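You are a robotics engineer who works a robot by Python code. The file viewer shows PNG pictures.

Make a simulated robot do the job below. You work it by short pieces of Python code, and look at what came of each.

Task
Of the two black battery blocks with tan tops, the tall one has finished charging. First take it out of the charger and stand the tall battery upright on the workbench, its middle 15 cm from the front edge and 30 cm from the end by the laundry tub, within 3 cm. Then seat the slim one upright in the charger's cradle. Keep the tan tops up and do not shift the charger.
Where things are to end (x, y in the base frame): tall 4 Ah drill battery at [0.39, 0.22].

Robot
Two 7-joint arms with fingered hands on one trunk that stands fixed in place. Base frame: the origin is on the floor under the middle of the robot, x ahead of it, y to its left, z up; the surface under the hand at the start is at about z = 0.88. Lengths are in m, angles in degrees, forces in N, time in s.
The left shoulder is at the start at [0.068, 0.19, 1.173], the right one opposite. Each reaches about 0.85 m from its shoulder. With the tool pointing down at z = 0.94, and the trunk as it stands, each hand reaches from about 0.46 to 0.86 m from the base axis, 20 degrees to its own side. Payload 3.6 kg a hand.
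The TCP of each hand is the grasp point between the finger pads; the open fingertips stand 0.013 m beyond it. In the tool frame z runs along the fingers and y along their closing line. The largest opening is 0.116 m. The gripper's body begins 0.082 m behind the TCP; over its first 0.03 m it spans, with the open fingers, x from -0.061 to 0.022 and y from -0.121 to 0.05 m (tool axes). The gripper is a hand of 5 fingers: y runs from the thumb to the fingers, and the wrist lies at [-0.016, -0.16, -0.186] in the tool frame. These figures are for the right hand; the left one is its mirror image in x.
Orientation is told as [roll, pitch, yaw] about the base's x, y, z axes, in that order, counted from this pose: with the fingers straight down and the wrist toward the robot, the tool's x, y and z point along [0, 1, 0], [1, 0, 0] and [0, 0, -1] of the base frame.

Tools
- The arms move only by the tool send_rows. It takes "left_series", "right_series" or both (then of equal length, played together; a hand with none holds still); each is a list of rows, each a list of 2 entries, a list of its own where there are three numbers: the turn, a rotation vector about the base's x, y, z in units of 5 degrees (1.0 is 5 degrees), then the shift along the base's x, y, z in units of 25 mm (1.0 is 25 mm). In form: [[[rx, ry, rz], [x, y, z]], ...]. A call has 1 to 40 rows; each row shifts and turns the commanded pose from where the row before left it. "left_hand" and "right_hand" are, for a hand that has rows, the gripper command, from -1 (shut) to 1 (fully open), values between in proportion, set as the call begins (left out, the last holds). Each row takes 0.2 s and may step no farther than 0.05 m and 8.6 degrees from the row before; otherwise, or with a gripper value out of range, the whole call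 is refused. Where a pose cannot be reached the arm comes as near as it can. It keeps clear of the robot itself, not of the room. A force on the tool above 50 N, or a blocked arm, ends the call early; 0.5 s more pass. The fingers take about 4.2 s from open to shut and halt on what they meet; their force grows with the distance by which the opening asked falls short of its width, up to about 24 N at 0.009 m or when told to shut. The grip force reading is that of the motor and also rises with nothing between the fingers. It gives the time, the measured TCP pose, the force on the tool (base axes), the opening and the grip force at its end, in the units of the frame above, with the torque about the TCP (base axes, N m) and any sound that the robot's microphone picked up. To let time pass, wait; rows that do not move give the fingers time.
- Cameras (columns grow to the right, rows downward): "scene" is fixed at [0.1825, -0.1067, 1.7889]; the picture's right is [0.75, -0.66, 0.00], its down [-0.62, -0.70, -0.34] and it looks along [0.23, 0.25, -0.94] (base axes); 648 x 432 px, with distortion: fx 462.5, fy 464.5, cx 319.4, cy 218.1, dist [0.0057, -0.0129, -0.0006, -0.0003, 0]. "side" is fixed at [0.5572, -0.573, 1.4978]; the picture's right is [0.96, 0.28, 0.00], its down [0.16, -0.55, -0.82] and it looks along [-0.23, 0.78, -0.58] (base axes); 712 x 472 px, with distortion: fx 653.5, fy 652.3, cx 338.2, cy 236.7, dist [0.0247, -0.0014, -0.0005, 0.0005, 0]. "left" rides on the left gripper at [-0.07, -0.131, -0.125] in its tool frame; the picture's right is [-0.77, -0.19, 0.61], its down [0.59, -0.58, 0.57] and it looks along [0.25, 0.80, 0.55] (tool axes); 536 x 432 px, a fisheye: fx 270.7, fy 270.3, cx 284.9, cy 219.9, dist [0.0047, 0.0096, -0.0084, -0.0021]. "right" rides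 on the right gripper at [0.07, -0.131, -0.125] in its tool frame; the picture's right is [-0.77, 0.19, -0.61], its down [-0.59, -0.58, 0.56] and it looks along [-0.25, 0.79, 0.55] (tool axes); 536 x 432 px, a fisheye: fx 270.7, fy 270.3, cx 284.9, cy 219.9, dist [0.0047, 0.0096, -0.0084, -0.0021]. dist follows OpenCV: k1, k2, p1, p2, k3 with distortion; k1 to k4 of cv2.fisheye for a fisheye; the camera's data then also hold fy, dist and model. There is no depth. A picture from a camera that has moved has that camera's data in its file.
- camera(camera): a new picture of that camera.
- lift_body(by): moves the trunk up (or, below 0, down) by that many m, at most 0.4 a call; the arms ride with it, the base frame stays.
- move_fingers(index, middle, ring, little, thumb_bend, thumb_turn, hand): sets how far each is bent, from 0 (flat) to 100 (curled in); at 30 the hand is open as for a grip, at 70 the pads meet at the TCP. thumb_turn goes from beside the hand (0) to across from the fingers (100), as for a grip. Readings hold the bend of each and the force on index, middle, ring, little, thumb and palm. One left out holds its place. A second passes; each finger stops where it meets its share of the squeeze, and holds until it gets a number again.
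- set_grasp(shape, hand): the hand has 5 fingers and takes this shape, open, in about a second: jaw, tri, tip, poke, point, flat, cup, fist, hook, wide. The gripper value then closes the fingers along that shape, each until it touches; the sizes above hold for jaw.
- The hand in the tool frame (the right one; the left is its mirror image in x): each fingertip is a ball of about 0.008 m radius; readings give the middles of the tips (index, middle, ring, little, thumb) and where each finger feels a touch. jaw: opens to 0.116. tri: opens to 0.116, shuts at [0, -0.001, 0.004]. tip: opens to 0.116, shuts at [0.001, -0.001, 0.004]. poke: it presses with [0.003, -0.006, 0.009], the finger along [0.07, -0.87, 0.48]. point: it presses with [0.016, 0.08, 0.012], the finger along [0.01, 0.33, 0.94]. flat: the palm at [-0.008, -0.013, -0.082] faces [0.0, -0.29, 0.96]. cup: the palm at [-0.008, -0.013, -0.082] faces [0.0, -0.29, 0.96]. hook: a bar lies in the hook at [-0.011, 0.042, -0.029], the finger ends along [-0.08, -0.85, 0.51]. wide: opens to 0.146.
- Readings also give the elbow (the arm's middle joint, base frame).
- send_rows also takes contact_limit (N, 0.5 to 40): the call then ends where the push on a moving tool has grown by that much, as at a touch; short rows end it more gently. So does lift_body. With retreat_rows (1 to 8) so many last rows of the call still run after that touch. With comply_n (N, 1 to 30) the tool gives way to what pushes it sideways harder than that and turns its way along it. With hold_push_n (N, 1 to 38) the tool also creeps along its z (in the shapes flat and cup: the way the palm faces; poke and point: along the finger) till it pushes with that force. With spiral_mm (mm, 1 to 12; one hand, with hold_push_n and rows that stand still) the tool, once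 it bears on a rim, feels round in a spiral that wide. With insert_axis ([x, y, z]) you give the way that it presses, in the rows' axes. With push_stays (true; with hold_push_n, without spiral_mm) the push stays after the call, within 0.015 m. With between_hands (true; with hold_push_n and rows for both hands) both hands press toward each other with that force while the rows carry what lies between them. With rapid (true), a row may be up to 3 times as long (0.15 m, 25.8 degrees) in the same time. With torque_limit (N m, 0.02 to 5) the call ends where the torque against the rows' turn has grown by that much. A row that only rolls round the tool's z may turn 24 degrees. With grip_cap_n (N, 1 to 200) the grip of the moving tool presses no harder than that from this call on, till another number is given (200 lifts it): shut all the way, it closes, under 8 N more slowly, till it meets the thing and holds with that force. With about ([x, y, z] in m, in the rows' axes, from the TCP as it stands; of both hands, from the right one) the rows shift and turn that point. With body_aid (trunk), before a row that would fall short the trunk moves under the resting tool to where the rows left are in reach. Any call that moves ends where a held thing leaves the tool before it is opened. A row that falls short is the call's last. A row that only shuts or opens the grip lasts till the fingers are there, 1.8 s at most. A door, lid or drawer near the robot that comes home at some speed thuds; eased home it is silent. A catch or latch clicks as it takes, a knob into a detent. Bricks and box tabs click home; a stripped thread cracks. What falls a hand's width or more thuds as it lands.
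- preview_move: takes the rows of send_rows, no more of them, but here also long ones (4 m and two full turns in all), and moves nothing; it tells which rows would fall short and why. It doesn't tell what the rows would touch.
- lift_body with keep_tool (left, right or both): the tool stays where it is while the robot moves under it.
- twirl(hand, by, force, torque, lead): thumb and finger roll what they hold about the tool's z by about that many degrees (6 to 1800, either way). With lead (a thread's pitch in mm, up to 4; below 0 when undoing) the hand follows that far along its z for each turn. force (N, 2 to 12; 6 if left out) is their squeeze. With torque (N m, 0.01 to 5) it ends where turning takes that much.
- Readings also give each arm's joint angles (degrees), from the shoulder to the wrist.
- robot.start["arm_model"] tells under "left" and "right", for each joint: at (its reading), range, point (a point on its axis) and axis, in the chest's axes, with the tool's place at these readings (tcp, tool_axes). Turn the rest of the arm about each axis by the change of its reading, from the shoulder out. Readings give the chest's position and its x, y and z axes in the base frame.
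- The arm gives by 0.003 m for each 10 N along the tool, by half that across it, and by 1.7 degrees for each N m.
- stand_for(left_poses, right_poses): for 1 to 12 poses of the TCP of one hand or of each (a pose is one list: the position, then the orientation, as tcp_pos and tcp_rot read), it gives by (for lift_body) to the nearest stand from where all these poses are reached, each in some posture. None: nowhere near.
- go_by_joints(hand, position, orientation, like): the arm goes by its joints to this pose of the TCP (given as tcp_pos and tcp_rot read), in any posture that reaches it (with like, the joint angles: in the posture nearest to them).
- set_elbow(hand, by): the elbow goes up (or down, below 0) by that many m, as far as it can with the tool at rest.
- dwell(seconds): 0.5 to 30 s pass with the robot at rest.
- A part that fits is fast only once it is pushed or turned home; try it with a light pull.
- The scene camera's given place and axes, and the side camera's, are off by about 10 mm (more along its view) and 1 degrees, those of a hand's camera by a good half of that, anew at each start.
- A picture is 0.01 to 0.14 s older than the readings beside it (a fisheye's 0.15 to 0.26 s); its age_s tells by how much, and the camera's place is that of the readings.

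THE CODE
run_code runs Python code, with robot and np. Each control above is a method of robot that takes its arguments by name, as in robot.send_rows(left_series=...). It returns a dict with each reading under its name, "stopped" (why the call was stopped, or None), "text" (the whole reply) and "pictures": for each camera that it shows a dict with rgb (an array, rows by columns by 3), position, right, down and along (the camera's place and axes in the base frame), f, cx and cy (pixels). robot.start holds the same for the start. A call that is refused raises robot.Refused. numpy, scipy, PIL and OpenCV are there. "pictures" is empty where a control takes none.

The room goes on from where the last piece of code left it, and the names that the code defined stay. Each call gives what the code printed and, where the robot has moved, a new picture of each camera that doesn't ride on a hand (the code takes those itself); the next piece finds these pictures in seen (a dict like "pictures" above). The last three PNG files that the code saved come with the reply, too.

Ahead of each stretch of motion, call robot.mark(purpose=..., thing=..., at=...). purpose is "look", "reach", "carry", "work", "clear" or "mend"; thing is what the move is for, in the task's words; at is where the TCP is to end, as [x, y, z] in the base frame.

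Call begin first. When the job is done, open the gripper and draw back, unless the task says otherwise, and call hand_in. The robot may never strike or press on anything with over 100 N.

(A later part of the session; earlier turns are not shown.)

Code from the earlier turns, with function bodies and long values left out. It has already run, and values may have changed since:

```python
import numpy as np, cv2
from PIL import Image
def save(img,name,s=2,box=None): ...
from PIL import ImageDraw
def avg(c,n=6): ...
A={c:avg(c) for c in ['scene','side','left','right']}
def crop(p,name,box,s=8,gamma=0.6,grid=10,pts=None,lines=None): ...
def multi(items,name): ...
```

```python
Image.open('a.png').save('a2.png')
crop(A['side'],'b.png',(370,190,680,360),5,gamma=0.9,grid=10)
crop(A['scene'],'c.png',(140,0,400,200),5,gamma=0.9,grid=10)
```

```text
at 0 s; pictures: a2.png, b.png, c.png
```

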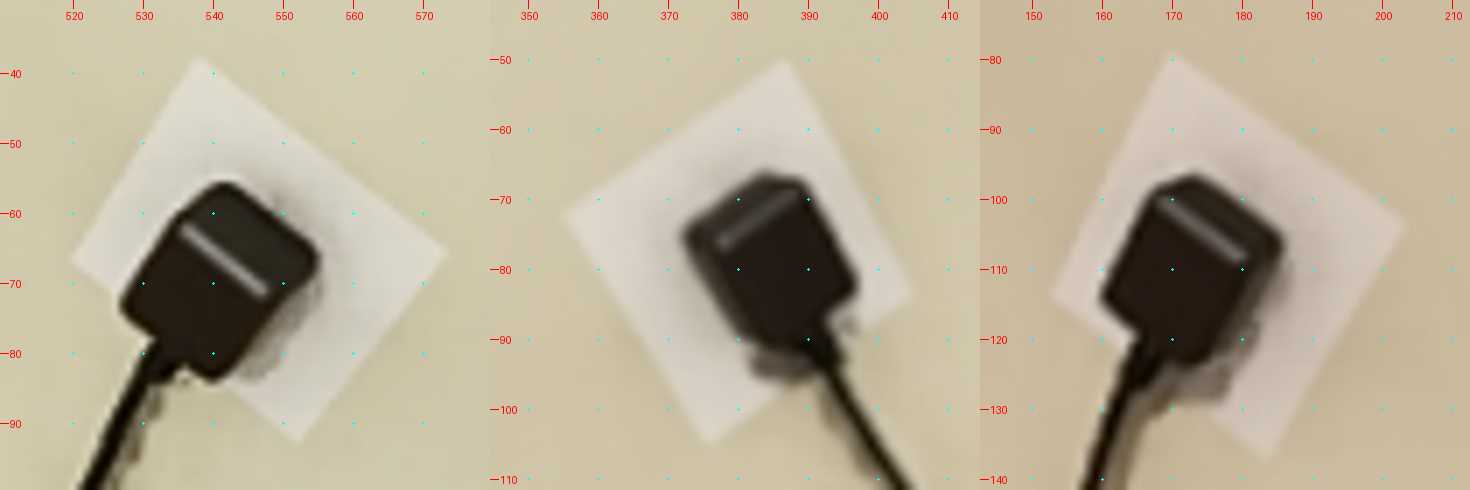

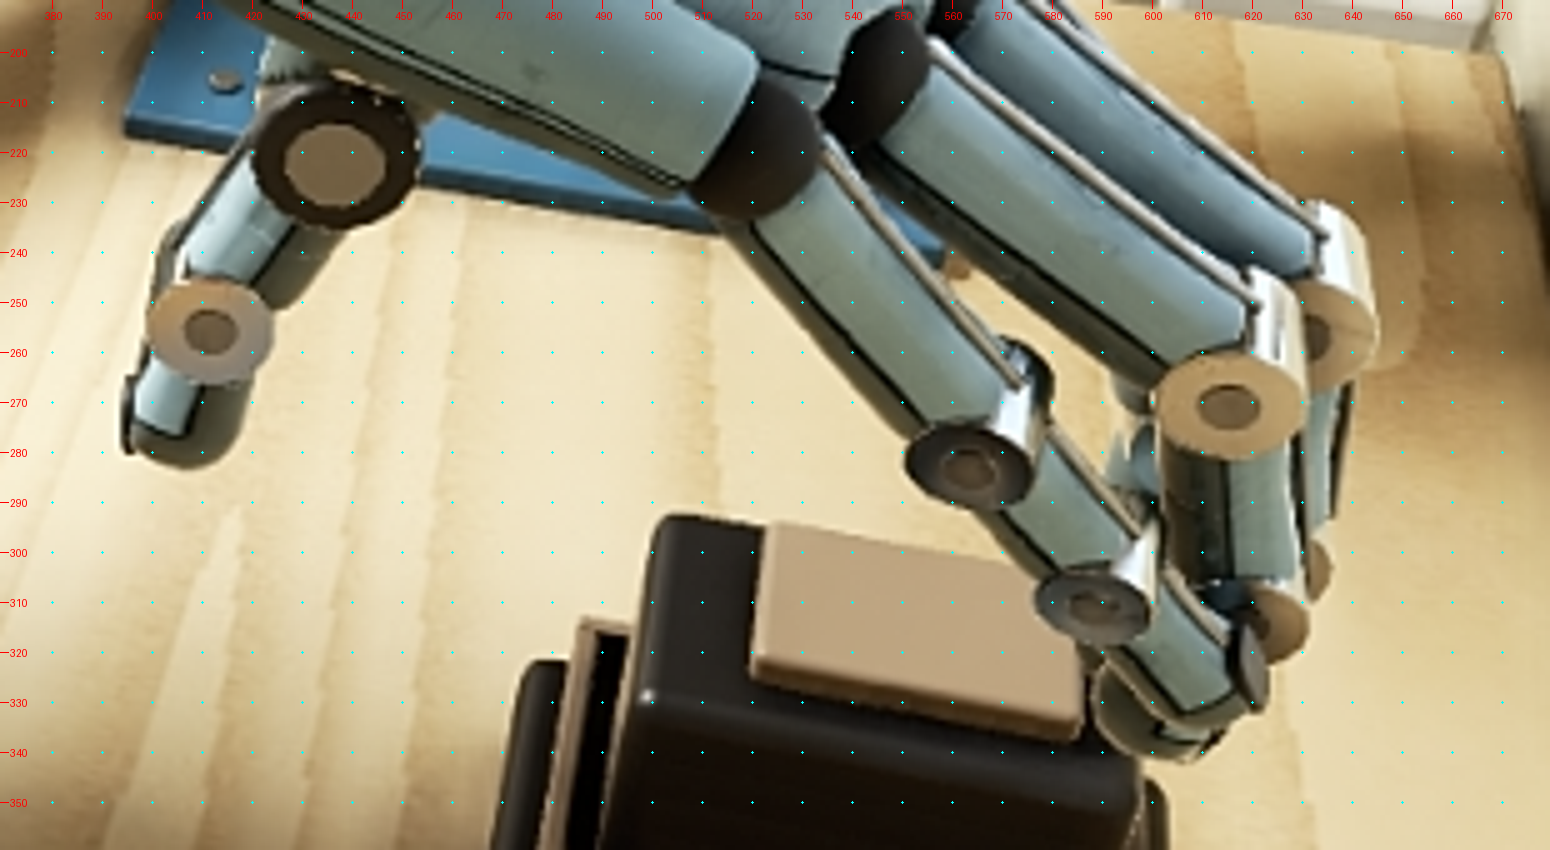

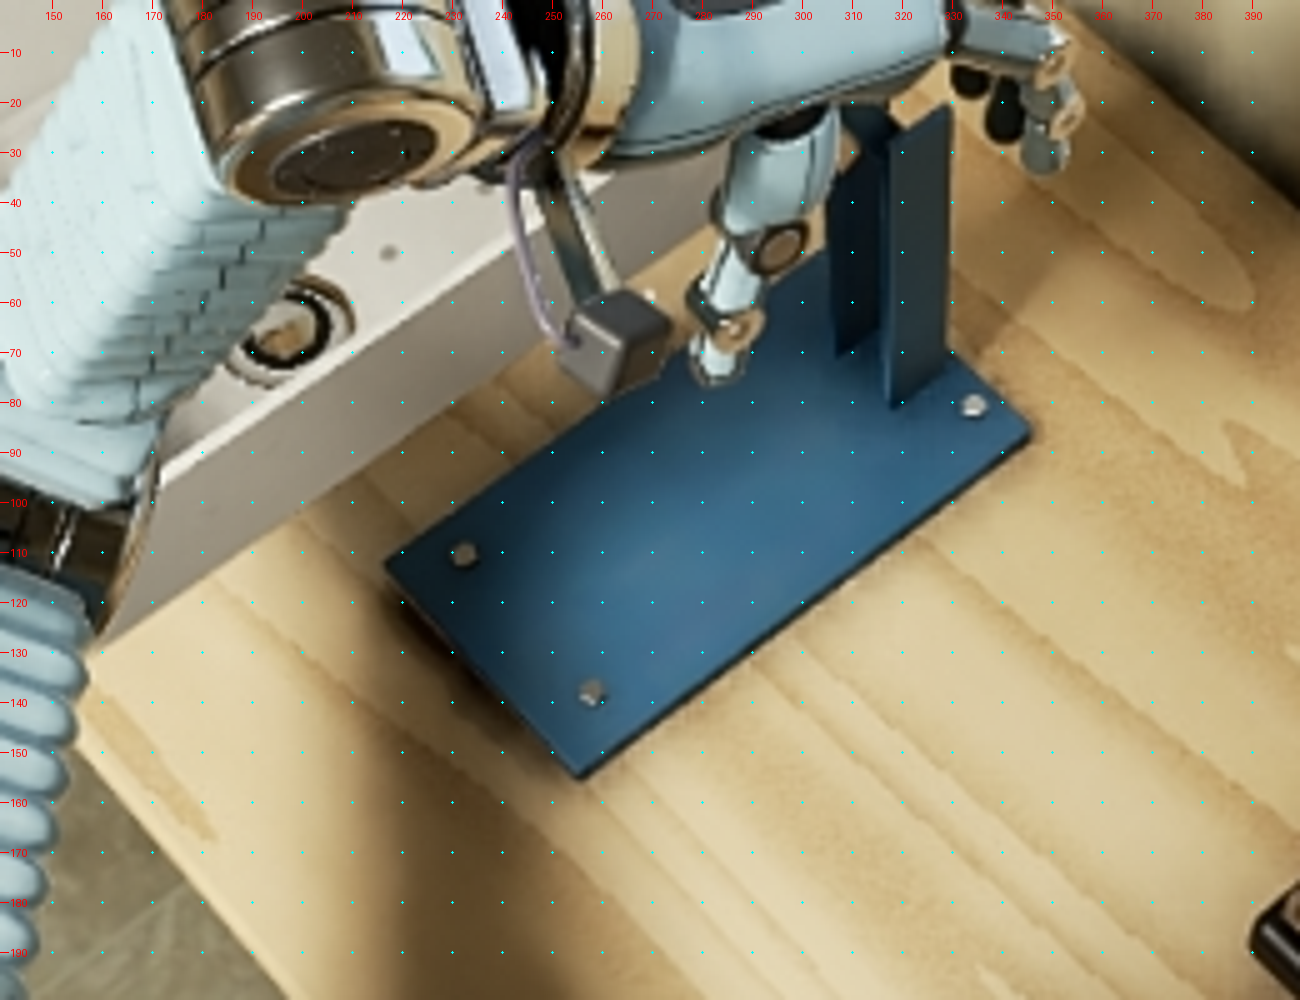

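```python
from scipy.spatial.transform import Rotation as Rot
from scipy.optimize import least_squares
np.set_printoptions(precision=4,suppress=True,linewidth=150)
R0=np.array([[0,1,0],[1,0,0],[0,0,-1.]]).T
def toolR(rpy): return Rot.from_euler('xyz',rpy,degrees=True).as_matrix()@R0
def rpy_of(R): return Rot.from_matrix(R@R0.T).as_euler('xyz',degrees=True)
def camRT(p,d=None):
    R=np.array([p['right'],p['down'],p['along']],float).T
    u,_,vt=np.linalg.svd(R);R=u@vt
    t=np.array(p['position'],float)
    if d is not None:
        t=t+R@d[:3]; R=R@Rot.from_rotvec(d[3:6]).as_matrix()
    return R,t
def proj(p,X,d=None):
    R,t=camRT(p,d); X=np.atleast_2d(X); Y=(X-t)@R; k=p['dist']
    if p['model']=='fisheye':
        r=np.hypot(Y[:,0],Y[:,1]); th=np.arctan2(r,Y[:,2])
        td=th*(1+k[0]*th**2+k[1]*th**4+k[2]*th**6+k[3]*th**8)
        x=Y[:,0]/r*td;y=Y[:,1]/r*td
    else:
        a=Y[:,0]/Y[:,2];b=Y[:,1]/Y[:,2];r2=a*a+b*b;g=1+k[0]*r2+k[1]*r2**2+k[4]*r2**3
        x=a*g+2*k[2]*a*b+k[3]*(r2+2*a*a);y=b*g+k[2]*(r2+2*b*b)+2*k[3]*a*b
    return np.c_[p['f']*x+p['cx'],p['fy']*y+p['cy']]
def ray(p,uv,d=None):
    R,t=camRT(p,d);K=np.array([[p['f'],0,p['cx']],[0,p['fy'],p['cy']],[0,0,1]])
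    q=np.array(uv,float).reshape(-1,1,2)
    n=(cv2.fisheye.undistortPoints(q,K,np.array(p['dist'],float)) if p['model']=='fisheye' else cv2.undistortPoints(q,K,np.array(p['dist'],float))).reshape(-1,2)
    v=np.c_[n,np.ones(len(n))]@R.T
    return t,v/np.linalg.norm(v,axis=1)[:,None]
def onz(p,uv,z,d=None):
    t,v=ray(p,uv,d);return t+v*((z-t[2])/v[:,2])[:,None]
obs={
'tFL':dict(scene=(453,139.9),right=(83.8,182.1),left=(451,157.3)),
'tFR':dict(scene=(472.3,157.6),right=(106.2,201.1),left=(472.4,138.5),side=(585.8,334.2)),
'tNR':dict(scene=(445.8,179.5),right=(74.5,229.1),left=(505.1,159.1),side=(519.8,322)),
'tNL':dict(scene=(427.3,161.8),right=(51.2,208.1),left=(482.6,179.5),side=(523.2,293.7)),
'cNL':dict(scene=(397,178.9),right=(24.9,238.8),left=(491.8,233.9),side=(485.8,313.2)),
'cNR':dict(scene=(433.9,214.8),right=(70.6,283.4),left=(535.5,192),side=(475.7,369.5)),
'cFR':dict(scene=(481.4,172.6),right=(121.4,225.5),side=(600.3,396.2)),
'cFL':dict(scene=(443.5,139.3),left=(438.5,185.4)),
'led1':dict(scene=(464.9,205.8),right=(108.5,266.6),side=(532.3,411.2)),
'led2':dict(scene=(471.8,199.9),right=(115.4,258.4),side=(551.2,415.5)),
'sa':dict(scene=(351,280.4),side=(305.5,320.8)),
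'sb':dict(scene=(388.1,269.7),side=(348.9,348.5)),
'sc':dict(scene=(397.2,296.3),side=(319.5,371)),
'sd':dict(scene=(359.3,307.5),side=(277,341.8)),
'kTL':dict(scene=(537.8,37.4),left=(354.8,72),right=(169.6,78.5)),
'kTR':dict(scene=(573.8,65.6),left=(386.8,49.8),right=(203.6,103.5)),
'kBR':dict(scene=(552,93.2),left=(405.2,84),right=(183.5,137.5)),
'kBL':dict(scene=(519.4,66.6),left=(375.7,105.4),right=(152.6,113.7)),
'b1':dict(scene=(334.2,80.4),left=(331.2,308.6)),
'b2':dict(scene=(257.7,137.8),left=(375,429.7),side=(414.5,205.4)),
}
S=robot.start
def tip(S,h,i): return np.array(S[h+'_tcp_pos'])+toolR(S[h+'_tcp_rot'])@np.array(S[h+'_fingertips'][i])
known=[(tip(S,'left',4),dict(scene=(283,72),side=(447,76),left=(302,352))),
(tip(S,'left',0),dict(scene=(348.3,30),side=(549,91),left=(274,213))),
(tip(S,'right',4),dict(side=(407,273),right=(260,359))),
(tip(S,'right',0),dict(right=(291,213)))]
for X,o in known:
    for c,uv in o.items(): print(c,uv,proj(A[c],X))
cams=['scene','side','left','right']; names=list(obs)
def tri(o,D=None,PP=None):
    M=np.zeros((3,3));b=np.zeros(3)
    for c,uv in o.items():
        t,v=ray((PP or A)[c],uv,None if D is None else D[c]);v=v[0];Q=np.eye(3)-np.outer(v,v);M+=Q;b+=Q@t
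    return np.linalg.solve(M,b)
x0=np.r_[np.zeros(24),np.concatenate([tri(obs[n]) for n in names])]
def res(x):
    D={c:x[6*i:6*i+6] for i,c in enumerate(cams)};X=dict(zip(names,x[24:].reshape(-1,3)));r=[]
    for n in names:
        for c,uv in obs[n].items(): r+=list((proj(A[c],X[n],D[c])[0]-uv)/0.5)
    for Xk,o in known:
        for c,uv in o.items(): r+=list((proj(A[c],Xk,D[c])[0]-uv)/(1.2 if c in('scene','side') else 3))
    for c in cams:
        s=1 if c in('scene','side') else .6
        r+=list(D[c][:3]/(np.array([.007,.007,.012])*s))+list(D[c][3:]/(np.radians(.7)*s))
    for g in (['tFL','tFR','tNR','tNL'],['cFL','cFR','cNR','cNL'],['sa','sb','sc','sd'],['kTL','kTR'],['kBL','kBR'],['b1','b2'],['led1','led2']):
        z=np.array([X[n][2] for n in g]);r+=list((z-z.mean())/.0003)
    for a,b in(('kTL','kBL'),('kTR','kBR')): r+=list((X[a][:2]-X[b][:2])/.0005)
    return np.array(r)
sol=least_squares(res,x0);print(sol.cost,len(sol.fun))
D={c:sol.x[6*i:6*i+6] for i,c in enumerate(cams)};X=dict(zip(names,sol.x[24:].reshape(-1,3)))
sd=np.sqrt(np.diag(np.linalg.inv(sol.jac.T@sol.jac)))[24:].reshape(-1,3)
for c in cams: print(c,D[c][:3],np.degrees(D[c][3:]))
for n,s in zip(names,sd): print(n,X[n],s)
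```

```text
scene (283, 72) [[285.3155  75.7229]]
side (447, 76) [[444.7562  83.4375]]
left (302, 352) [[308.3385 359.0306]]
scene (348.3, 30) [[348.0663  35.6619]]
side (549, 91) [[544.7168  96.832 ]]
left (274, 213) [[280.06   217.5483]]
side (407, 273) [[407.017  278.8872]]
right (260, 359) [[263.1155 355.7434]]
right (291, 213) [[289.537  215.6743]]
23.617482465543283 184
scene [ 0.0052 -0.0001  0.0178] [-0.1505 -0.1495 -0.3171]
side [0.0019 0.0008 0.0043] [-0.4499 -0.1821 -0.223 ]
left [ 0.0042  0.0028 -0.0036] [-0.4551 -0.0532  0.1948]
right [0.0003 0.0018 0.005 ] [-0.026   0.1523  0.2163]
tFL [0.6698 0.0552 0.9908] [0.0014 0.0012 0.0015]
tFR [0.6697 0.0057 0.991 ] [0.0014 0.0012 0.0015]
tNR [0.6    0.0065 0.9909] [0.0012 0.0012 0.0015]
tNL [0.6    0.0551 0.9909] [0.0011 0.0012 0.0015]
cNL [0.5615 0.0808 0.9281] [0.0012 0.0013 0.0018]
cNR [ 0.561  -0.0205  0.9282] [0.0013 0.0013 0.0018]
cFR [ 0.6971 -0.0201  0.9281] [0.0017 0.0014 0.0018]
cFL [0.6952 0.0819 0.9282] [0.0018 0.0014 0.0018]
led1 [ 0.6294 -0.0457  0.9089] [0.0015 0.0014 0.002 ]
led2 [ 0.6495 -0.0459  0.9089] [0.0016 0.0014 0.002 ]
sa [ 0.3505 -0.0104  0.9401] [0.0014 0.0017 0.0018]
sb [ 0.4148 -0.0407  0.9401] [0.0012 0.0017 0.0018]
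sc [ 0.3929 -0.0853  0.9403] [0.0013 0.0017 0.0018]
sd [ 0.3295 -0.0552  0.9401] [0.0014 0.0018 0.0018]
kTL [0.8512 0.0701 1.1174] [0.0023 0.0013 0.0017]
kTR [ 0.8512 -0.0086  1.1174] [0.0024 0.0013 0.0017]
kBR [ 0.8512 -0.0086  1.0382] [0.0024 0.0013 0.0021]
kBL [0.8512 0.0701 1.0383] [0.0023 0.0013 0.0021]
b1 [0.6385 0.3553 0.895 ] [0.0024 0.0025 0.0032]
b2 [0.4183 0.3556 0.895 ] [0.0014 0.0023 0.0031]
at 0 s; pictures: none, as the robot has not moved
```

```python
def boxlines(c,L,W,z0,z1,yaw,R=None):
    Rz=Rot.from_euler('z',yaw,degrees=True).as_matrix() if R is None else R
    cs=[(L/2,W/2),(L/2,-W/2),(-L/2,-W/2),(-L/2,W/2)]
    o=np.array([c[0],c[1],c[2] if len(c)>2 else 0])
    b=[o+Rz@np.array([x,y,z0]) for x,y in cs];t=[o+Rz@np.array([x,y,z1]) for x,y in cs]
    E=[(b[i],b[(i+1)%4]) for i in range(4)]+[(t[i],t[(i+1)%4]) for i in range(4)]+list(zip(b,t))
    return [np.linspace(a,b_,8) for a,b_ in E]
def ov(p,d,models):
    return [(proj(p,L,d),col) for M,col in models for L in M]
sc_=np.mean([X[n] for n in ['sa','sb','sc','sd']],0)
e=(X['sb']-X['sa']+X['sc']-X['sd']);e2=(X['sa']-X['sd']+X['sb']-X['sc']);print(sc_,np.degrees(np.arctan2(e[1],e[0])),np.degrees(np.arctan2(e2[1],e2[0]))-90)
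sy=-25.4;u=np.array([np.cos(np.radians(sy)),np.sin(np.radians(sy))])
slim=sc_[:2]+.006*u;print(slim)
mods=[(boxlines((.629,.0305),.11,.075,.908,.983,0),(0,255,0)),(boxlines(slim,.11,.075,.88,.932,sy),(0,255,0)),(boxlines((.629,.0304),.135,.102,.908,.928,0),(255,0,255))]
crop(A['side'],'a.png',(255,280,625,470),4,grid=0,lines=ov(A['side'],D['side'],mods))
crop(A['scene'],'b.png',(330,125,510,330),5,grid=0,lines=ov(A['scene'],D['scene'],mods))
crop(A['right'],'c.png',(10,170,160,432),4,grid=0,lines=ov(A['right'],D['right'],mods))
print('front edge',onz(A['scene'],[(155,150),(197,199),(300,328),(390,430)],.88,D['scene']))
print('end',onz(A['scene'],[(160,128),(220,87),(280,47)],.88,D['scene']),onz(A['side'],[(343,153),(668,200)],.88,D['side']))
print('plate',onz(A['scene'],[(216,112),(255,154),(346,85.5)],.89,D['scene']))
print('dark thing right',onz(A['scene'],[(537,385),(557,365),(559,410)],.90,D['scene']),onz(A['right'],[(258,375),(305,350),(250,430)],.90,D['right']))
```

```text
[ 0.3719 -0.0479  0.9402] -25.326631502916744 -25.64899756387291
[ 0.3773 -0.0505]
front edge [[ 0.2364  0.4859  0.88  ]
 [ 0.2372  0.3341  0.88  ]
 [ 0.2283 -0.0061  0.88  ]
 [ 0.2338 -0.2441  0.88  ]]
end [[0.2754 0.5235 0.88  ]
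 [0.4388 0.5212 0.88  ]
 [0.6122 0.5165 0.88  ]] [[0.2429 0.5253 0.88  ]
 [0.8328 0.5216 0.88  ]]
plate [[0.3902 0.4683 0.89  ]
 [0.3905 0.3311 0.89  ]
 [0.6519 0.33   0.89  ]]
dark thing right [[ 0.4795 -0.3611  0.9   ]
 [ 0.5328 -0.363   0.9   ]
 [ 0.4765 -0.4131  0.9   ]] [[ 0.607  -0.3551  0.9   ]
 [ 0.703  -0.4482  0.9   ]
 [ 0.5053 -0.368   0.9   ]]
at 0 s; pictures: a.png, b.png, c.png
```

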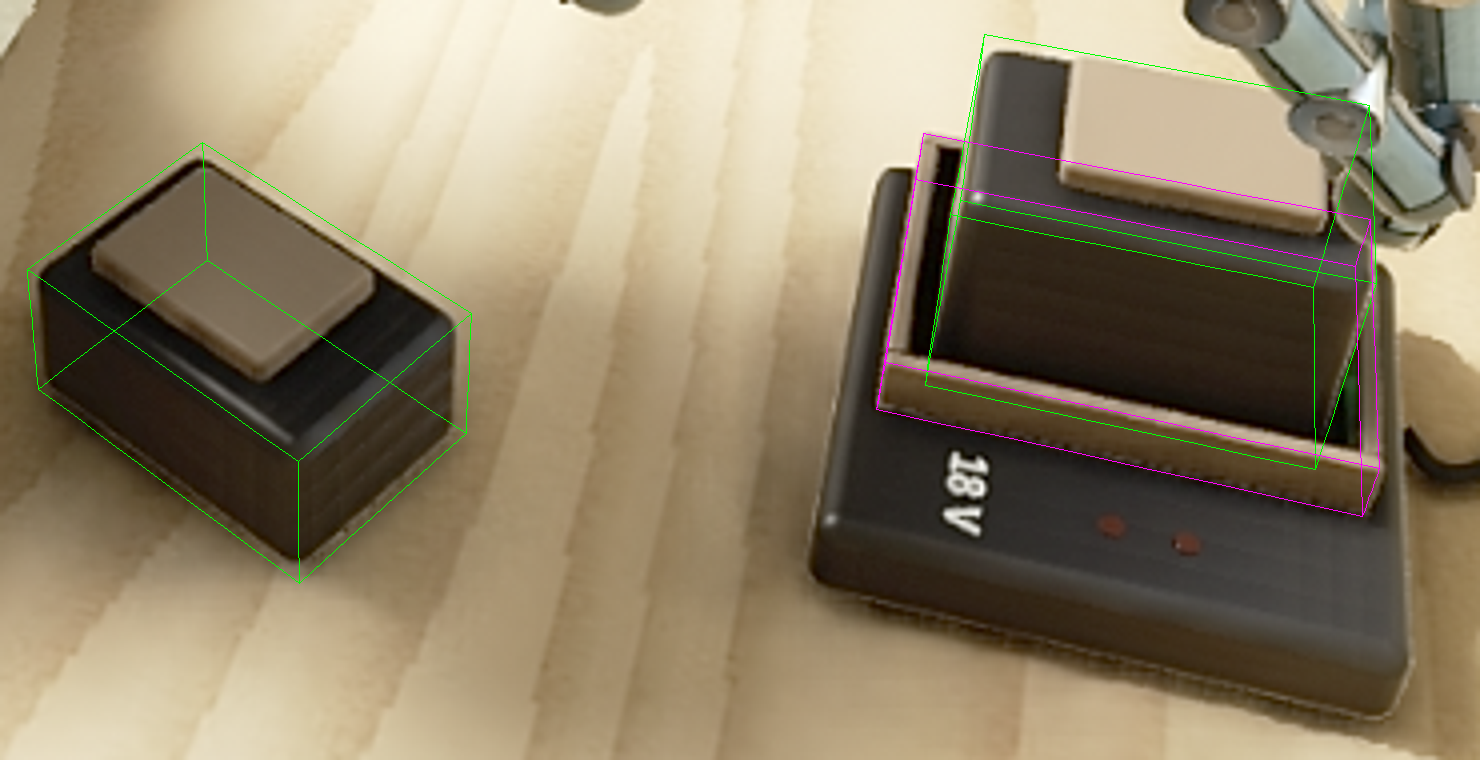

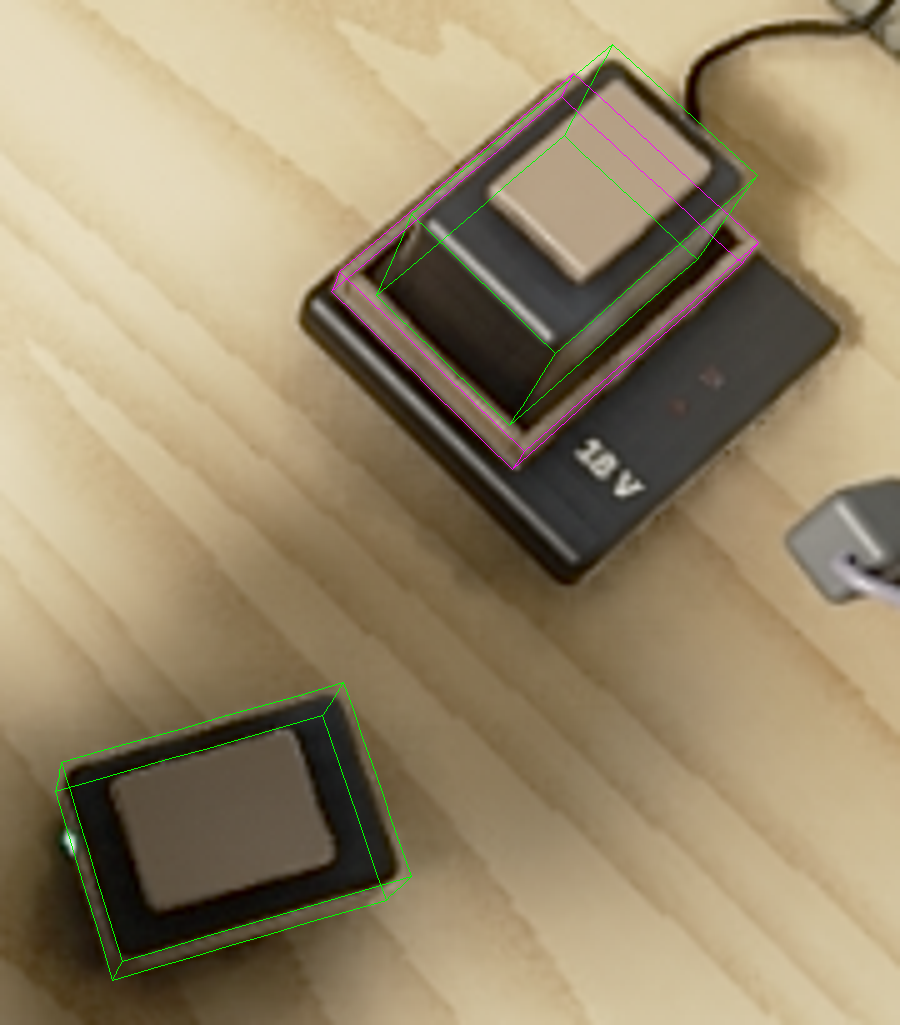

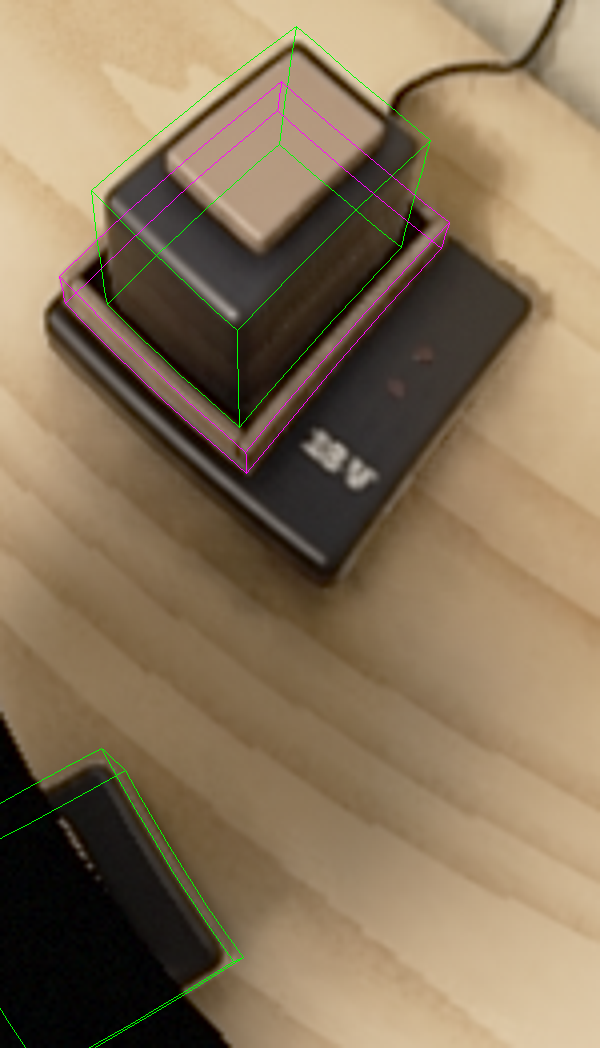

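```python
def ony(p,uv,y,d=None):
    t,v=ray(p,uv,d);return t+v*((y-t[1])/v[:,1])[:,None]
print('lever side',ony(A['side'],[(560,128),(540,85),(515,25),(531,95)],.40,D['side']))
print('lever left',ony(A['left'],[(212,303),(175,305),(137,308),(220,318)],.40,D['left']))
Rt=toolR(S['right_tcp_rot']);pt=np.array(S['right_tcp_pos'])
print('R thumb',(ony(A['side'],[(436.5,222),(411.5,256)],pt[1]-.01,D['side'])-pt)@Rt)
print('R ring',(ony(A['side'],[(615,271),(620,315)],pt[1]-.037,D['side'])-pt)@Rt)
print('R little',(ony(A['side'],[(521,220),(563,283),(588,310),(603,330)],pt[1]-.052,D['side'])-pt)@Rt)
Rl=toolR(S['left_tcp_rot']);pl=np.array(S['left_tcp_pos'])
print('L thumb',(ony(A['side'],[(474,5),(462,42.5),(449,64)],pl[1]-.01,D['side'])-pl)@Rl)
print('L index',(ony(A['side'],[(520,14),(549,52),(552.5,76.5)],pl[1]-.02,D['side'])-pl)@Rl)
print(robot.stand_for(left_poses=[[.629,.03,.955,0,0,-90],[.629,.03,1.02,0,0,-90],[.39,.22,.93,0,0,-60]],right_poses=[[.377,-.05,.915,0,0,64.6],[.629,.03,1.0,0,0,90],[.629,.03,.945,0,0,90]]))
AM=S['arm_model'];print(S['chest axes'])
def fk(h,q,St=None):
    St=St or S;m=AM[h];R=np.eye(3);t=np.zeros(3);pts=[]
    for i in range(7):
        p=np.array(m['point'][i]);a=np.array(m['axis'][i]);a=a/np.linalg.norm(a);pts.append(R@p+t)
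        Ri=Rot.from_rotvec(a*np.radians(q[i]-m['at'][i])).as_matrix()
        t=R@(p-Ri@p)+t;R=R@Ri
    C=np.array(St['chest axes']).T;c=np.array(St['chest position'])
    return C@(R@np.array(m['tcp'])+t)+c, C@R@np.array(m['tool_axes']).T, np.array(pts)@C.T+c
print(fk('left',AM['left']['at']))
def ik(h,pos,R,q0,St=None,w=1e-4):
    m=AM[h];lo,hi=np.array(m['range']).T
    def f(q):
        p,Rr,_=fk(h,q,St);return np.r_[(p-pos)*10,Rot.from_matrix(Rr@R.T).as_rotvec()*2,w*(q-q0)]
    s=least_squares(f,np.clip(q0,lo+1,hi-1),bounds=(lo,hi));return s.x,np.linalg.norm(s.fun[:6])
for h,ps in (('left',[[.629,.03,1.05,-90],[.629,.03,.955,-90],[.39,.22,.93,-90],[.39,.22,.93,-60],[.39,.22,.93,-30]]),('right',[[.377,-.05,1.0,64.6],[.377,-.05,.915,64.6],[.629,.03,1.0,90],[.629,.03,.945,90]])):
    q=np.array(AM[h]['at'])
    for p in ps:
        q,e=ik(h,np.array(p[:3]),toolR([0,0,p[3]]),q);J=fk(h,q)[2];print(h,p,q.round(0),round(e,4),'elbow',J[3],'wrist',J[5])
```

```text
lever side [[0.6233 0.4    1.0464]
 [0.5823 0.4    1.1108]
 [0.5327 0.4    1.195 ]
 [0.5723 0.4    1.0938]]
lever left [[0.5731 0.4    1.1219]
 [0.5463 0.4    1.1691]
 [0.5229 0.4    1.2069]
 [0.5579 0.4    1.1106]]
R thumb [[-0.0099 -0.048  -0.0521]
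 [-0.0099 -0.0628 -0.0201]]
R ring [[-0.0371  0.0625 -0.0561]
 [-0.0371  0.073  -0.0237]]
R little [[-0.052   0.0037 -0.0911]
 [-0.0521  0.0341 -0.052 ]
 [-0.0521  0.0516 -0.0353]
 [-0.0521  0.063  -0.022 ]]
L thumb [[-0.0099 -0.0418 -0.0964]
 [-0.0099 -0.0511 -0.0483]
 [-0.0099 -0.0649 -0.0181]]
L index [[-0.02    0.0153 -0.0931]
 [-0.0201  0.0573 -0.0501]
 [-0.0201  0.0673 -0.0196]]
{'stopped': None, 'text': 'by: -0.2', 'by': -0.2, 'pictures': {}}
[[0.9943, 0.0004, -0.1067], [-0.0004, 1.0, -0.0001], [0.1067, 0.0001, 0.9943]]
(array([0.5249, 0.2867, 1.1573]), array([[-0.0009,  1.    , -0.0001],
       [ 1.    ,  0.0009, -0.0001],
       [-0.0001, -0.0001, -1.    ]]), array([[0.0514, 0.1247, 1.1673],
       [0.068 , 0.1904, 1.173 ],
       [0.119 , 0.2645, 1.1471],
       [0.2562, 0.4327, 1.1089],
       [0.3063, 0.4034, 1.1862],
       [0.3648, 0.3027, 1.3436],
       [0.4057, 0.3028, 1.3069]]))
left [0.629, 0.03, 1.05, -90] [  79.   22.   -3.   46.   73. -102.  -63.] 0.0001 elbow [0.3794 0.2225 1.1262] wrist [0.6451 0.1901 1.2364]
left [0.629, 0.03, 0.955, -90] [ 70.  20.  -5.  46.  71. -96. -70.] 0.0 elbow [0.3654 0.2243 1.075 ] wrist [0.6451 0.1901 1.1414]
left [0.39, 0.22, 0.93, -90] [  23.   36.   19.  109.   93. -115.  -55.] 0.0 elbow [0.1763 0.3732 0.9404] wrist [0.4061 0.3801 1.1164]
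left [0.39, 0.22, 0.93, -60] [  14.   29.   27.  126.   78. -106.  -34.] 0.0 elbow [0.1247 0.3525 0.9067] wrist [0.3239 0.3667 1.1163]
left [0.39, 0.22, 0.93, -30] [   8.   20.   27.  144.   54. -104.  -13.] 0.0 elbow [0.0934 0.3099 0.8792] wrist [0.2594 0.314  1.1163]
right [0.377, -0.05, 1.0, 64.6] [ 35.  51. -11. 140.  78. -80.   6.] 0.0 elbow [ 0.2231 -0.4115  1.0138] wrist [ 0.3229 -0.2016  1.1863]
right [0.377, -0.05, 0.915, 64.6] [ 23.  49. -18. 138.  67. -71.  -5.] 0.0 elbow [ 0.1699 -0.4114  0.9734] wrist [ 0.3229 -0.2016  1.1013]
right [0.629, 0.03, 1.0, 90] [ 77.  21. -19.  46.  83. -89. -62.] 0.0002 elbow [ 0.3774 -0.2099  1.1105] wrist [ 0.6451 -0.1301  1.1863]
right [0.629, 0.03, 0.945, 90] [ 73.  19. -20.  44.  82. -85. -67.] 0.0 elbow [ 0.3703 -0.2084  1.0847] wrist [ 0.6451 -0.1301  1.1313]
at 0 s; pictures: scene, side
```

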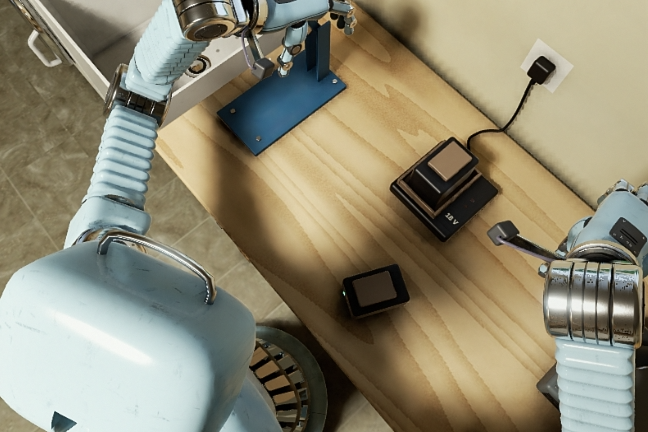

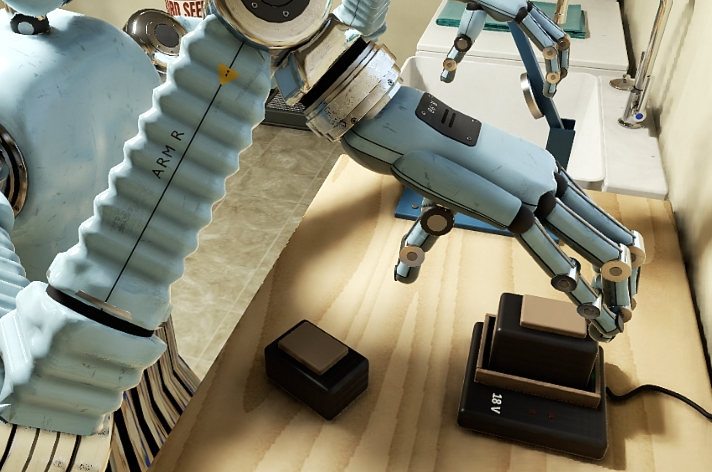

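```python
for p in [[.629,.03,.955,0,0,-90],[.629,.03,1.03,0,0,-90],[.39,.22,.93,0,0,-90],[.39,.22,.93,0,0,-75],[.39,.22,.93,0,0,-60],[.39,.22,.93,0,0,-45]]:
    print('L',p,robot.stand_for(left_poses=[p])['text'])
for p in [[.377,-.05,.915,0,0,64.6],[.377,-.05,1.0,0,0,64.6],[.629,.03,1.0,0,0,90],[.629,.03,.945,0,0,90]]:
    print('R',p,robot.stand_for(right_poses=[p])['text'])
from scipy.interpolate import CubicSpline, PchipInterpolator
def rows_from(poses):
    out=[]
    for a,b in zip(poses[:-1],poses[1:]):
        rv=np.degrees(Rot.from_matrix(toolR(b[3:])@toolR(a[3:]).T).as_rotvec())/5
        out.append([list(map(float,rv)),list(map(float,(np.array(b[:3])-a[:3])/.025))])
    return out
from math import comb
def bez(ctrl,n,ease=0.6):
    C=np.array(ctrl,float);m=len(C)-1;s=np.linspace(0,1,400)
    B=sum(comb(m,i)*((1-s)**(m-i)*s**i)[:,None]*C[i] for i in range(m+1))
    dl=np.sqrt((np.diff(B[:,:3],axis=0)**2).sum(1)/.05**2+(np.diff(B[:,3:],axis=0)**2).sum(1)/8.6**2)
    L=np.r_[0,np.cumsum(dl)];t=np.linspace(0,1,n+1);t=(1-ease)*t+ease*(3*t*t-2*t**3)
    return np.array([np.interp(t*L[-1],L,B[:,k]) for k in range(6)]).T
def mx(rows): 
    r=np.array(rows);return np.linalg.norm(r[:,0],axis=1).max()*5,np.linalg.norm(r[:,1],axis=1).max()*.025
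L0=np.r_[S['left_tcp_pos'],S['left_tcp_rot']];R00=np.r_[S['right_tcp_pos'],S['right_tcp_rot']]
pl_=[L0,[.629,.03,1.04,0,0,-90],[.629,.03,.955,0,0,-90],[.629,.03,1.0,0,0,-90],[.39,.22,.99,0,0,-65],[.39,.22,.93,0,0,-65]]
print(robot.preview_move(left_series=rows_from(np.array(pl_,float)))['text'])
pr_=[R00,[.377,-.05,1.0,0,0,64.6],[.377,-.05,.915,0,0,64.6],[.377,-.05,1.0,0,0,64.6],[.629,.03,1.0,0,0,90],[.629,.03,.945,0,0,90]]
print(robot.preview_move(right_series=rows_from(np.array(pr_,float)))['text'])
```

```text
L [0.629, 0.03, 0.955, 0, 0, -90] by: -0.2
L [0.629, 0.03, 1.03, 0, 0, -90] by: -0.1
L [0.39, 0.22, 0.93, 0, 0, -90] by: 0.0
L [0.39, 0.22, 0.93, 0, 0, -75] by: 0.0
L [0.39, 0.22, 0.93, 0, 0, -60] by: 0.0
L [0.39, 0.22, 0.93, 0, 0, -45] by: 0.0
R [0.377, -0.05, 0.915, 0, 0, 64.6] by: 0.0
R [0.377, -0.05, 1.0, 0, 0, 64.6] by: 0.0
R [0.629, 0.03, 1.0, 0, 0, 90] by: -0.1
R [0.629, 0.03, 0.945, 0, 0, 90] by: -0.2
every row is in reach
left fingertips at the last pose, as now bent (base frame): [[0.41, 0.156, 0.925], [0.428, 0.164, 0.925], [0.444, 0.171, 0.93], [0.458, 0.178, 0.95], [0.362, 0.28, 0.926]]
every row is in reach
right fingertips at the last pose, as now bent (base frame): [[0.62, 0.097, 0.94], [0.639, 0.097, 0.94], [0.657, 0.097, 0.945], [0.673, 0.097, 0.965], [0.629, -0.036, 0.941]]
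at 0 s; pictures: scene, side
```

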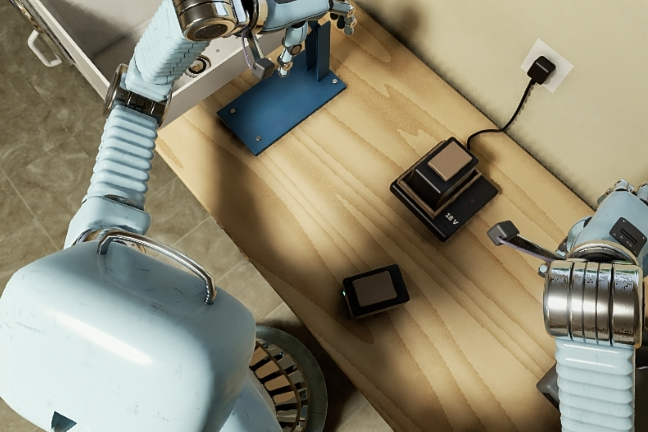

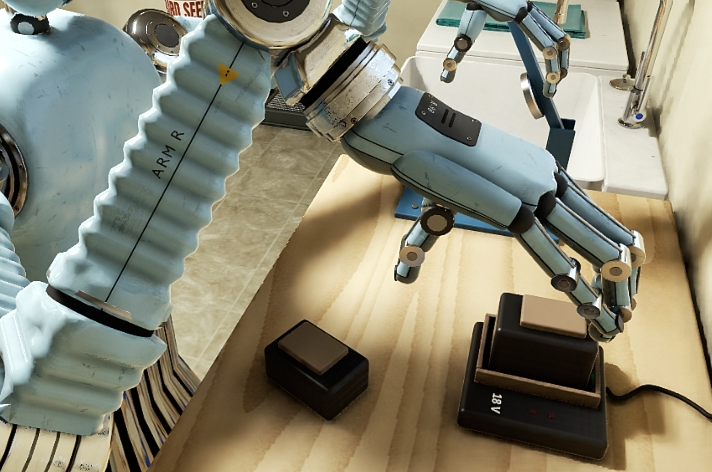

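```python
lever=np.array([.623,.40,1.046])+np.linspace(0,.35,30)[:,None]*np.array([-.52,0,.855])
def check(h,path,q0,St=None):
    q=np.array(q0,float)
    for p in path:
        R=toolR(p[3:]);q,e=ik(h,p[:3],R,q,St);J=fk(h,q,St)[2]
        sg=np.vstack([np.linspace(J[3],J[5],10),np.linspace(J[5],p[:3]+R@[0.02 if h=='left' else -.02,0,-.09],10)])
        dmin=np.linalg.norm(sg[:,None]-lever[None],axis=2).min()
        print(p.round(3),q.round(0),round(e,3),'el',J[3].round(2),'wr',J[5].round(2),'lever',round(dmin,3))
    return q
path1=bez([L0,[.535,.15,1.15,0,0,-18],[.624,.0305,1.11,0,0,-90],[.624,.0305,1.035,0,0,-90]],16)
print(mx(rows_from(path1)))
q=check('left',path1,AM['left']['at'])
path2=bez([[.624,.0305,1.0,0,0,-90],[.60,.04,1.04,0,0,-90],[.39,.22,1.04,0,0,-65],[.39,.22,.945,0,0,-65]],12)
check('left',path2,q)
print(robot.preview_move(left_series=rows_from(path1))['text'])
```

```text
(np.float64(7.82019114585291), np.float64(0.02350314833010894))
[0.525 0.287 1.157 0.    0.    0.1  ] [  52.   61.    7.  118.   58. -108.   33.] 0.0 el [0.26 0.43 1.11] wr [0.36 0.3  1.34] lever 0.094
[ 0.526  0.272  1.156  0.     0.    -2.103] [  53.   60.    6.  118.   59. -108.   33.] 0.0 el [0.26 0.43 1.11] wr [0.37 0.29 1.34] lever 0.108
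[ 0.529  0.253  1.154  0.     0.    -5.491] [  55.   58.    4.  118.   59. -107.   32.] 0.0 el [0.27 0.42 1.11] wr [0.37 0.28 1.34] lever 0.123
[  0.533   0.232   1.152   0.      0.    -10.026] [  56.   57.    3.  118.   60. -106.   30.] 0.0 el [0.28 0.41 1.1 ] wr [0.38 0.28 1.34] lever 0.135
[  0.538   0.21    1.149   0.      0.    -15.579] [  57.   54.    1.  116.   62. -104.   26.] 0.0 el [0.29 0.4  1.1 ] wr [0.39 0.27 1.34] lever 0.138
[  0.545   0.188   1.145   0.      0.    -21.974] [  58.   52.   -0.  114.   64. -102.   22.] 0.0 el [0.29 0.39 1.1 ] wr [0.4  0.26 1.33] lever 0.138
[  0.552   0.166   1.14    0.      0.    -29.021] [ 59.  50.  -1. 111.  66. -99.  16.] 0.0 el [0.3  0.38 1.09] wr [0.42 0.26 1.33] lever 0.138
[  0.561   0.145   1.135   0.      0.    -36.522] [ 60.  47.  -3. 107.  68. -97.   9.] 0.0 el [0.31 0.37 1.09] wr [0.44 0.25 1.32] lever 0.136
[  0.57    0.125   1.128   0.      0.    -44.28 ] [ 62.  45.  -4. 102.  71. -95.   1.] 0.0 el [0.32 0.36 1.09] wr [0.47 0.25 1.31] lever 0.136
[  0.579   0.107   1.121   0.      0.    -52.101] [ 64.  42.  -6.  96.  74. -94.  -8.] 0.0 el [0.33 0.34 1.09] wr [0.49 0.24 1.31] lever 0.138
[  0.588   0.089   1.113   0.      0.    -59.785] [ 66.  39.  -7.  89.  77. -94. -17.] 0.0 el [0.34 0.33 1.09] wr [0.52 0.24 1.3 ] lever 0.141
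[  0.596   0.074   1.104   0.      0.    -67.136] [ 68.  37.  -8.  82.  79. -94. -26.] 0.0 el [0.35 0.31 1.1 ] wr [0.55 0.23 1.29] lever 0.148
[  0.604   0.06    1.093   0.      0.    -73.948] [ 71.  34. -10.  74.  81. -95. -35.] 0.0 el [0.36 0.29 1.1 ] wr [0.58 0.22 1.28] lever 0.155
[  0.612   0.048   1.081   0.      0.    -80.002] [ 73.  32. -11.  66.  82. -96. -44.] 0.0 el [0.37 0.28 1.11] wr [0.6  0.21 1.27] lever 0.164
[  0.618   0.039   1.068   0.      0.    -85.042] [ 76.  29. -12.  58.  83. -97. -52.] 0.0 el [0.37 0.26 1.12] wr [0.62 0.2  1.25] lever 0.175
[  0.622   0.033   1.052   0.      0.    -88.662] [ 77.  28. -13.  52.  83. -97. -58.] 0.0 el [0.37 0.25 1.12] wr [0.63 0.19 1.24] lever 0.183
[  0.624   0.03    1.035   0.      0.    -90.   ] [ 77.  27. -14.  50.  83. -97. -61.] 0.0 el [0.37 0.24 1.12] wr [0.64 0.19 1.22] lever 0.187
[  0.624   0.03    1.      0.      0.    -90.   ] [ 73.  26. -14.  50.  83. -94. -64.] 0.0 el [0.37 0.25 1.1 ] wr [0.64 0.19 1.19] lever 0.189
[  0.613   0.037   1.01    0.      0.    -89.413] [ 71.  27. -13.  57.  83. -96. -60.] 0.0 el [0.36 0.26 1.09] wr [0.63 0.2  1.2 ] lever 0.181
[  0.596   0.05    1.017   0.      0.    -87.897] [ 67.  30. -12.  66.  84. -97. -54.] 0.0 el [0.35 0.28 1.08] wr [0.61 0.21 1.2 ] lever 0.17
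[  0.574   0.067   1.022   0.      0.    -85.743] [ 62.  33.  -9.  75.  85. -97. -48.] 0.0 el [0.34 0.3  1.06] wr [0.58 0.23 1.21] lever 0.156
[  0.549   0.087   1.025   0.      0.    -83.133] [ 57.  36.  -7.  85.  86. -98. -42.] 0.0 el [0.32 0.32 1.04] wr [0.55 0.25 1.21] lever 0.142
[  0.522   0.109   1.025   0.      0.    -80.219] [ 51.  38.  -3.  94.  87. -98. -37.] 0.0 el [0.3  0.34 1.03] wr [0.51 0.27 1.21] lever 0.129
[  0.495   0.131   1.023   0.      0.    -77.146] [ 45.  41.   1. 102.  89. -99. -33.] 0.0 el [0.27 0.37 1.01] wr [0.47 0.29 1.21] lever 0.117
[  0.468   0.154   1.018   0.      0.    -74.06 ] [ 39.  43.   6. 109.  90. -99. -30.] 0.0 el [0.24 0.38 1.  ] wr [0.44 0.31 1.2 ] lever 0.115
[  0.442   0.176   1.009   0.      0.    -71.117] [ 32.  45.  11. 115.  91. -99. -28.] 0.0 el [0.21 0.4  0.99] wr [0.41 0.33 1.2 ] lever 0.128
[  0.42    0.195   0.997   0.      0.    -68.498] [ 25.  45.  16. 120.  92. -99. -28.] 0.0 el [0.18 0.41 0.98] wr [0.38 0.35 1.18] lever 0.149
[  0.402   0.21    0.981   0.      0.    -66.441] [ 19.  45.  20. 122.  91. -98. -29.] 0.0 el [0.15 0.41 0.96] wr [0.35 0.36 1.17] lever 0.172
[  0.392   0.218   0.961   0.      0.    -65.267] [ 14.  43.  22. 124.  90. -98. -32.] 0.0 el [0.13 0.41 0.95] wr [0.34 0.37 1.15] lever 0.191
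[  0.39    0.22    0.945   0.      0.    -65.   ] [ 12.  42.  22. 124.  89. -97. -34.] 0.0 el [0.12 0.41 0.95] wr [0.34 0.37 1.13] lever 0.202
every row is in reach
left fingertips at the last pose, as now bent (base frame): [[0.616, -0.036, 1.03], [0.635, -0.036, 1.03], [0.653, -0.036, 1.035], [0.669, -0.036, 1.055], [0.625, 0.097, 1.031]]
at 0 s; pictures: scene, side
```

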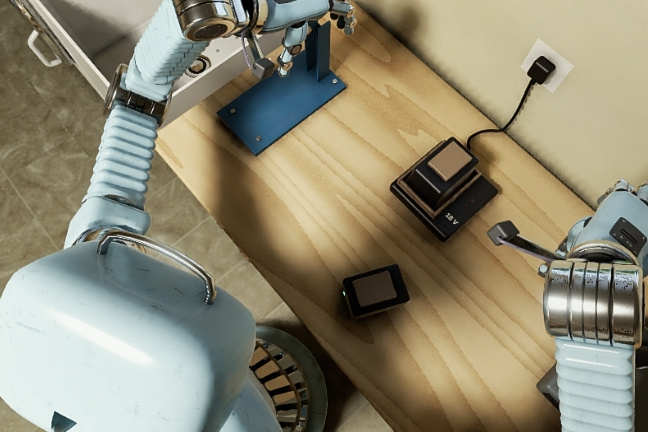

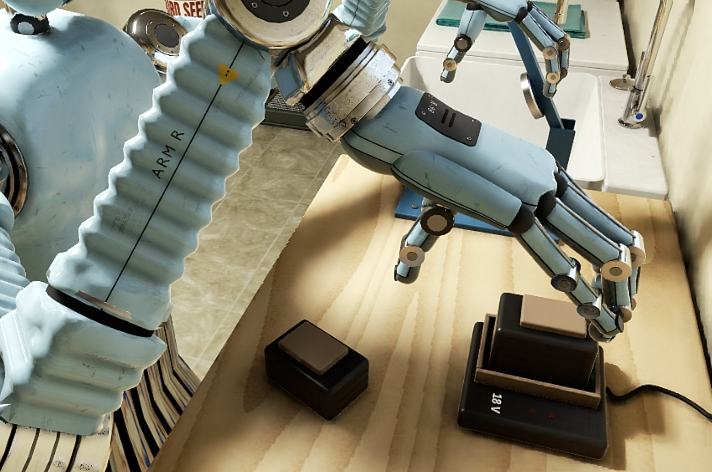

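```python
cmd={'left':L0.copy(),'right':R00.copy()}
def show(r,hs=('left','right')):
    print('t',r['time_s'],'stopped',r['stopped'])
    for h in hs:
        for k in r:
            if k.startswith(h): print(' ',k,r[k])
    for k in r:
        if not k.startswith(('left','right')) and k not in('text','pictures','time_s','stopped'): print(' ',k,r[k])
def go(h,path,**kw):
    r=robot.send_rows(**{h+'_series':rows_from(np.array(path,float))},**kw)
    cmd[h]=np.array(path[-1],float) if r['stopped'] is None else np.r_[r[h+'_tcp_pos'],r[h+'_tcp_rot']]
    show(r,(h,));return r
path1=bez([L0,[.535,.15,1.15,0,0,-18],[.624,.0305,1.11,0,0,-90],[.624,.0305,1.025,0,0,-90]],16)
robot.mark(purpose='reach',thing='tall battery',at=[.624,.0305,.957])
r=go('left',path1,left_hand=1)
S1=r;B={c:avg(c,4) for c in ['scene','side','left','right']}
mods=[(boxlines((.629,.0305),.108,.074,.908,.982,0),(0,255,0)),(boxlines((.635,.0305),.07,.049,.982,.991,0),(255,255,0)),(boxlines((.629,.0304),.135,.102,.908,.928,0),(255,0,255))]
tips=np.array([tip(r,'left',i) for i in range(5)])
crop(B['left'],'a.png',(130,150,430,432),4,grid=20,lines=ov(B['left'],D['left'],mods),pts=proj(B['left'],tips,D['left']))
crop(B['scene'],'b.png',(350,60,560,260),5,grid=20,lines=ov(B['scene'],D['scene'],mods),pts=proj(B['scene'],tips,D['scene']))
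crop(B['right'],'c.png',(0,70,220,330),4,grid=20,lines=ov(B['right'],D['right'],mods),pts=proj(B['right'],tips,D['right']))
```

```text
t 3.7 stopped None
  left_tcp_pos [0.6247, 0.0295, 1.0242]
  left_tcp_rot [-0.1, 0.1, -90.0]
  left_wrist_force [-0.4, -0.4, 0.3]
  left_moment [-0.04, -0.01, 0.04]
  left_grip_width 0.116
  left_grasp_force 0.0
  left_shape jaw
  left_bend [30.0, 30.0, 30.0, 30.0, 30.0, 98.0]
  left_finger forces [0.0, 0.1, 0.0, 0.1, 0.1, 0.0]
  left_fingertips [[-0.0088, 0.0653, 0.0044], [0.0109, 0.066, 0.0054], [0.027, 0.0654, 0.0002], [0.0439, 0.0663, -0.0194], [0.0002, -0.0671, 0.004]]
  left_joint angles [76.8, 29.6, -21.6, 49.8, 90.7, -92.2, -61.7]
  left_elbow [0.3735, 0.2547, 1.1214]
  left joints allow a turn about the tool's z of [10.0, -170.0]
  trunk travel left (down, up) [-0.362, 0.401]
  chest position [0.0321, 0.0, 1.169]
  chest axes [[0.9943, 0.0, -0.1069], [0.0, 1.0, 0.0001], [0.1069, -0.0001, 0.9943]]
at 4 s; pictures: scene, side, a.png, b.png, c.png
```

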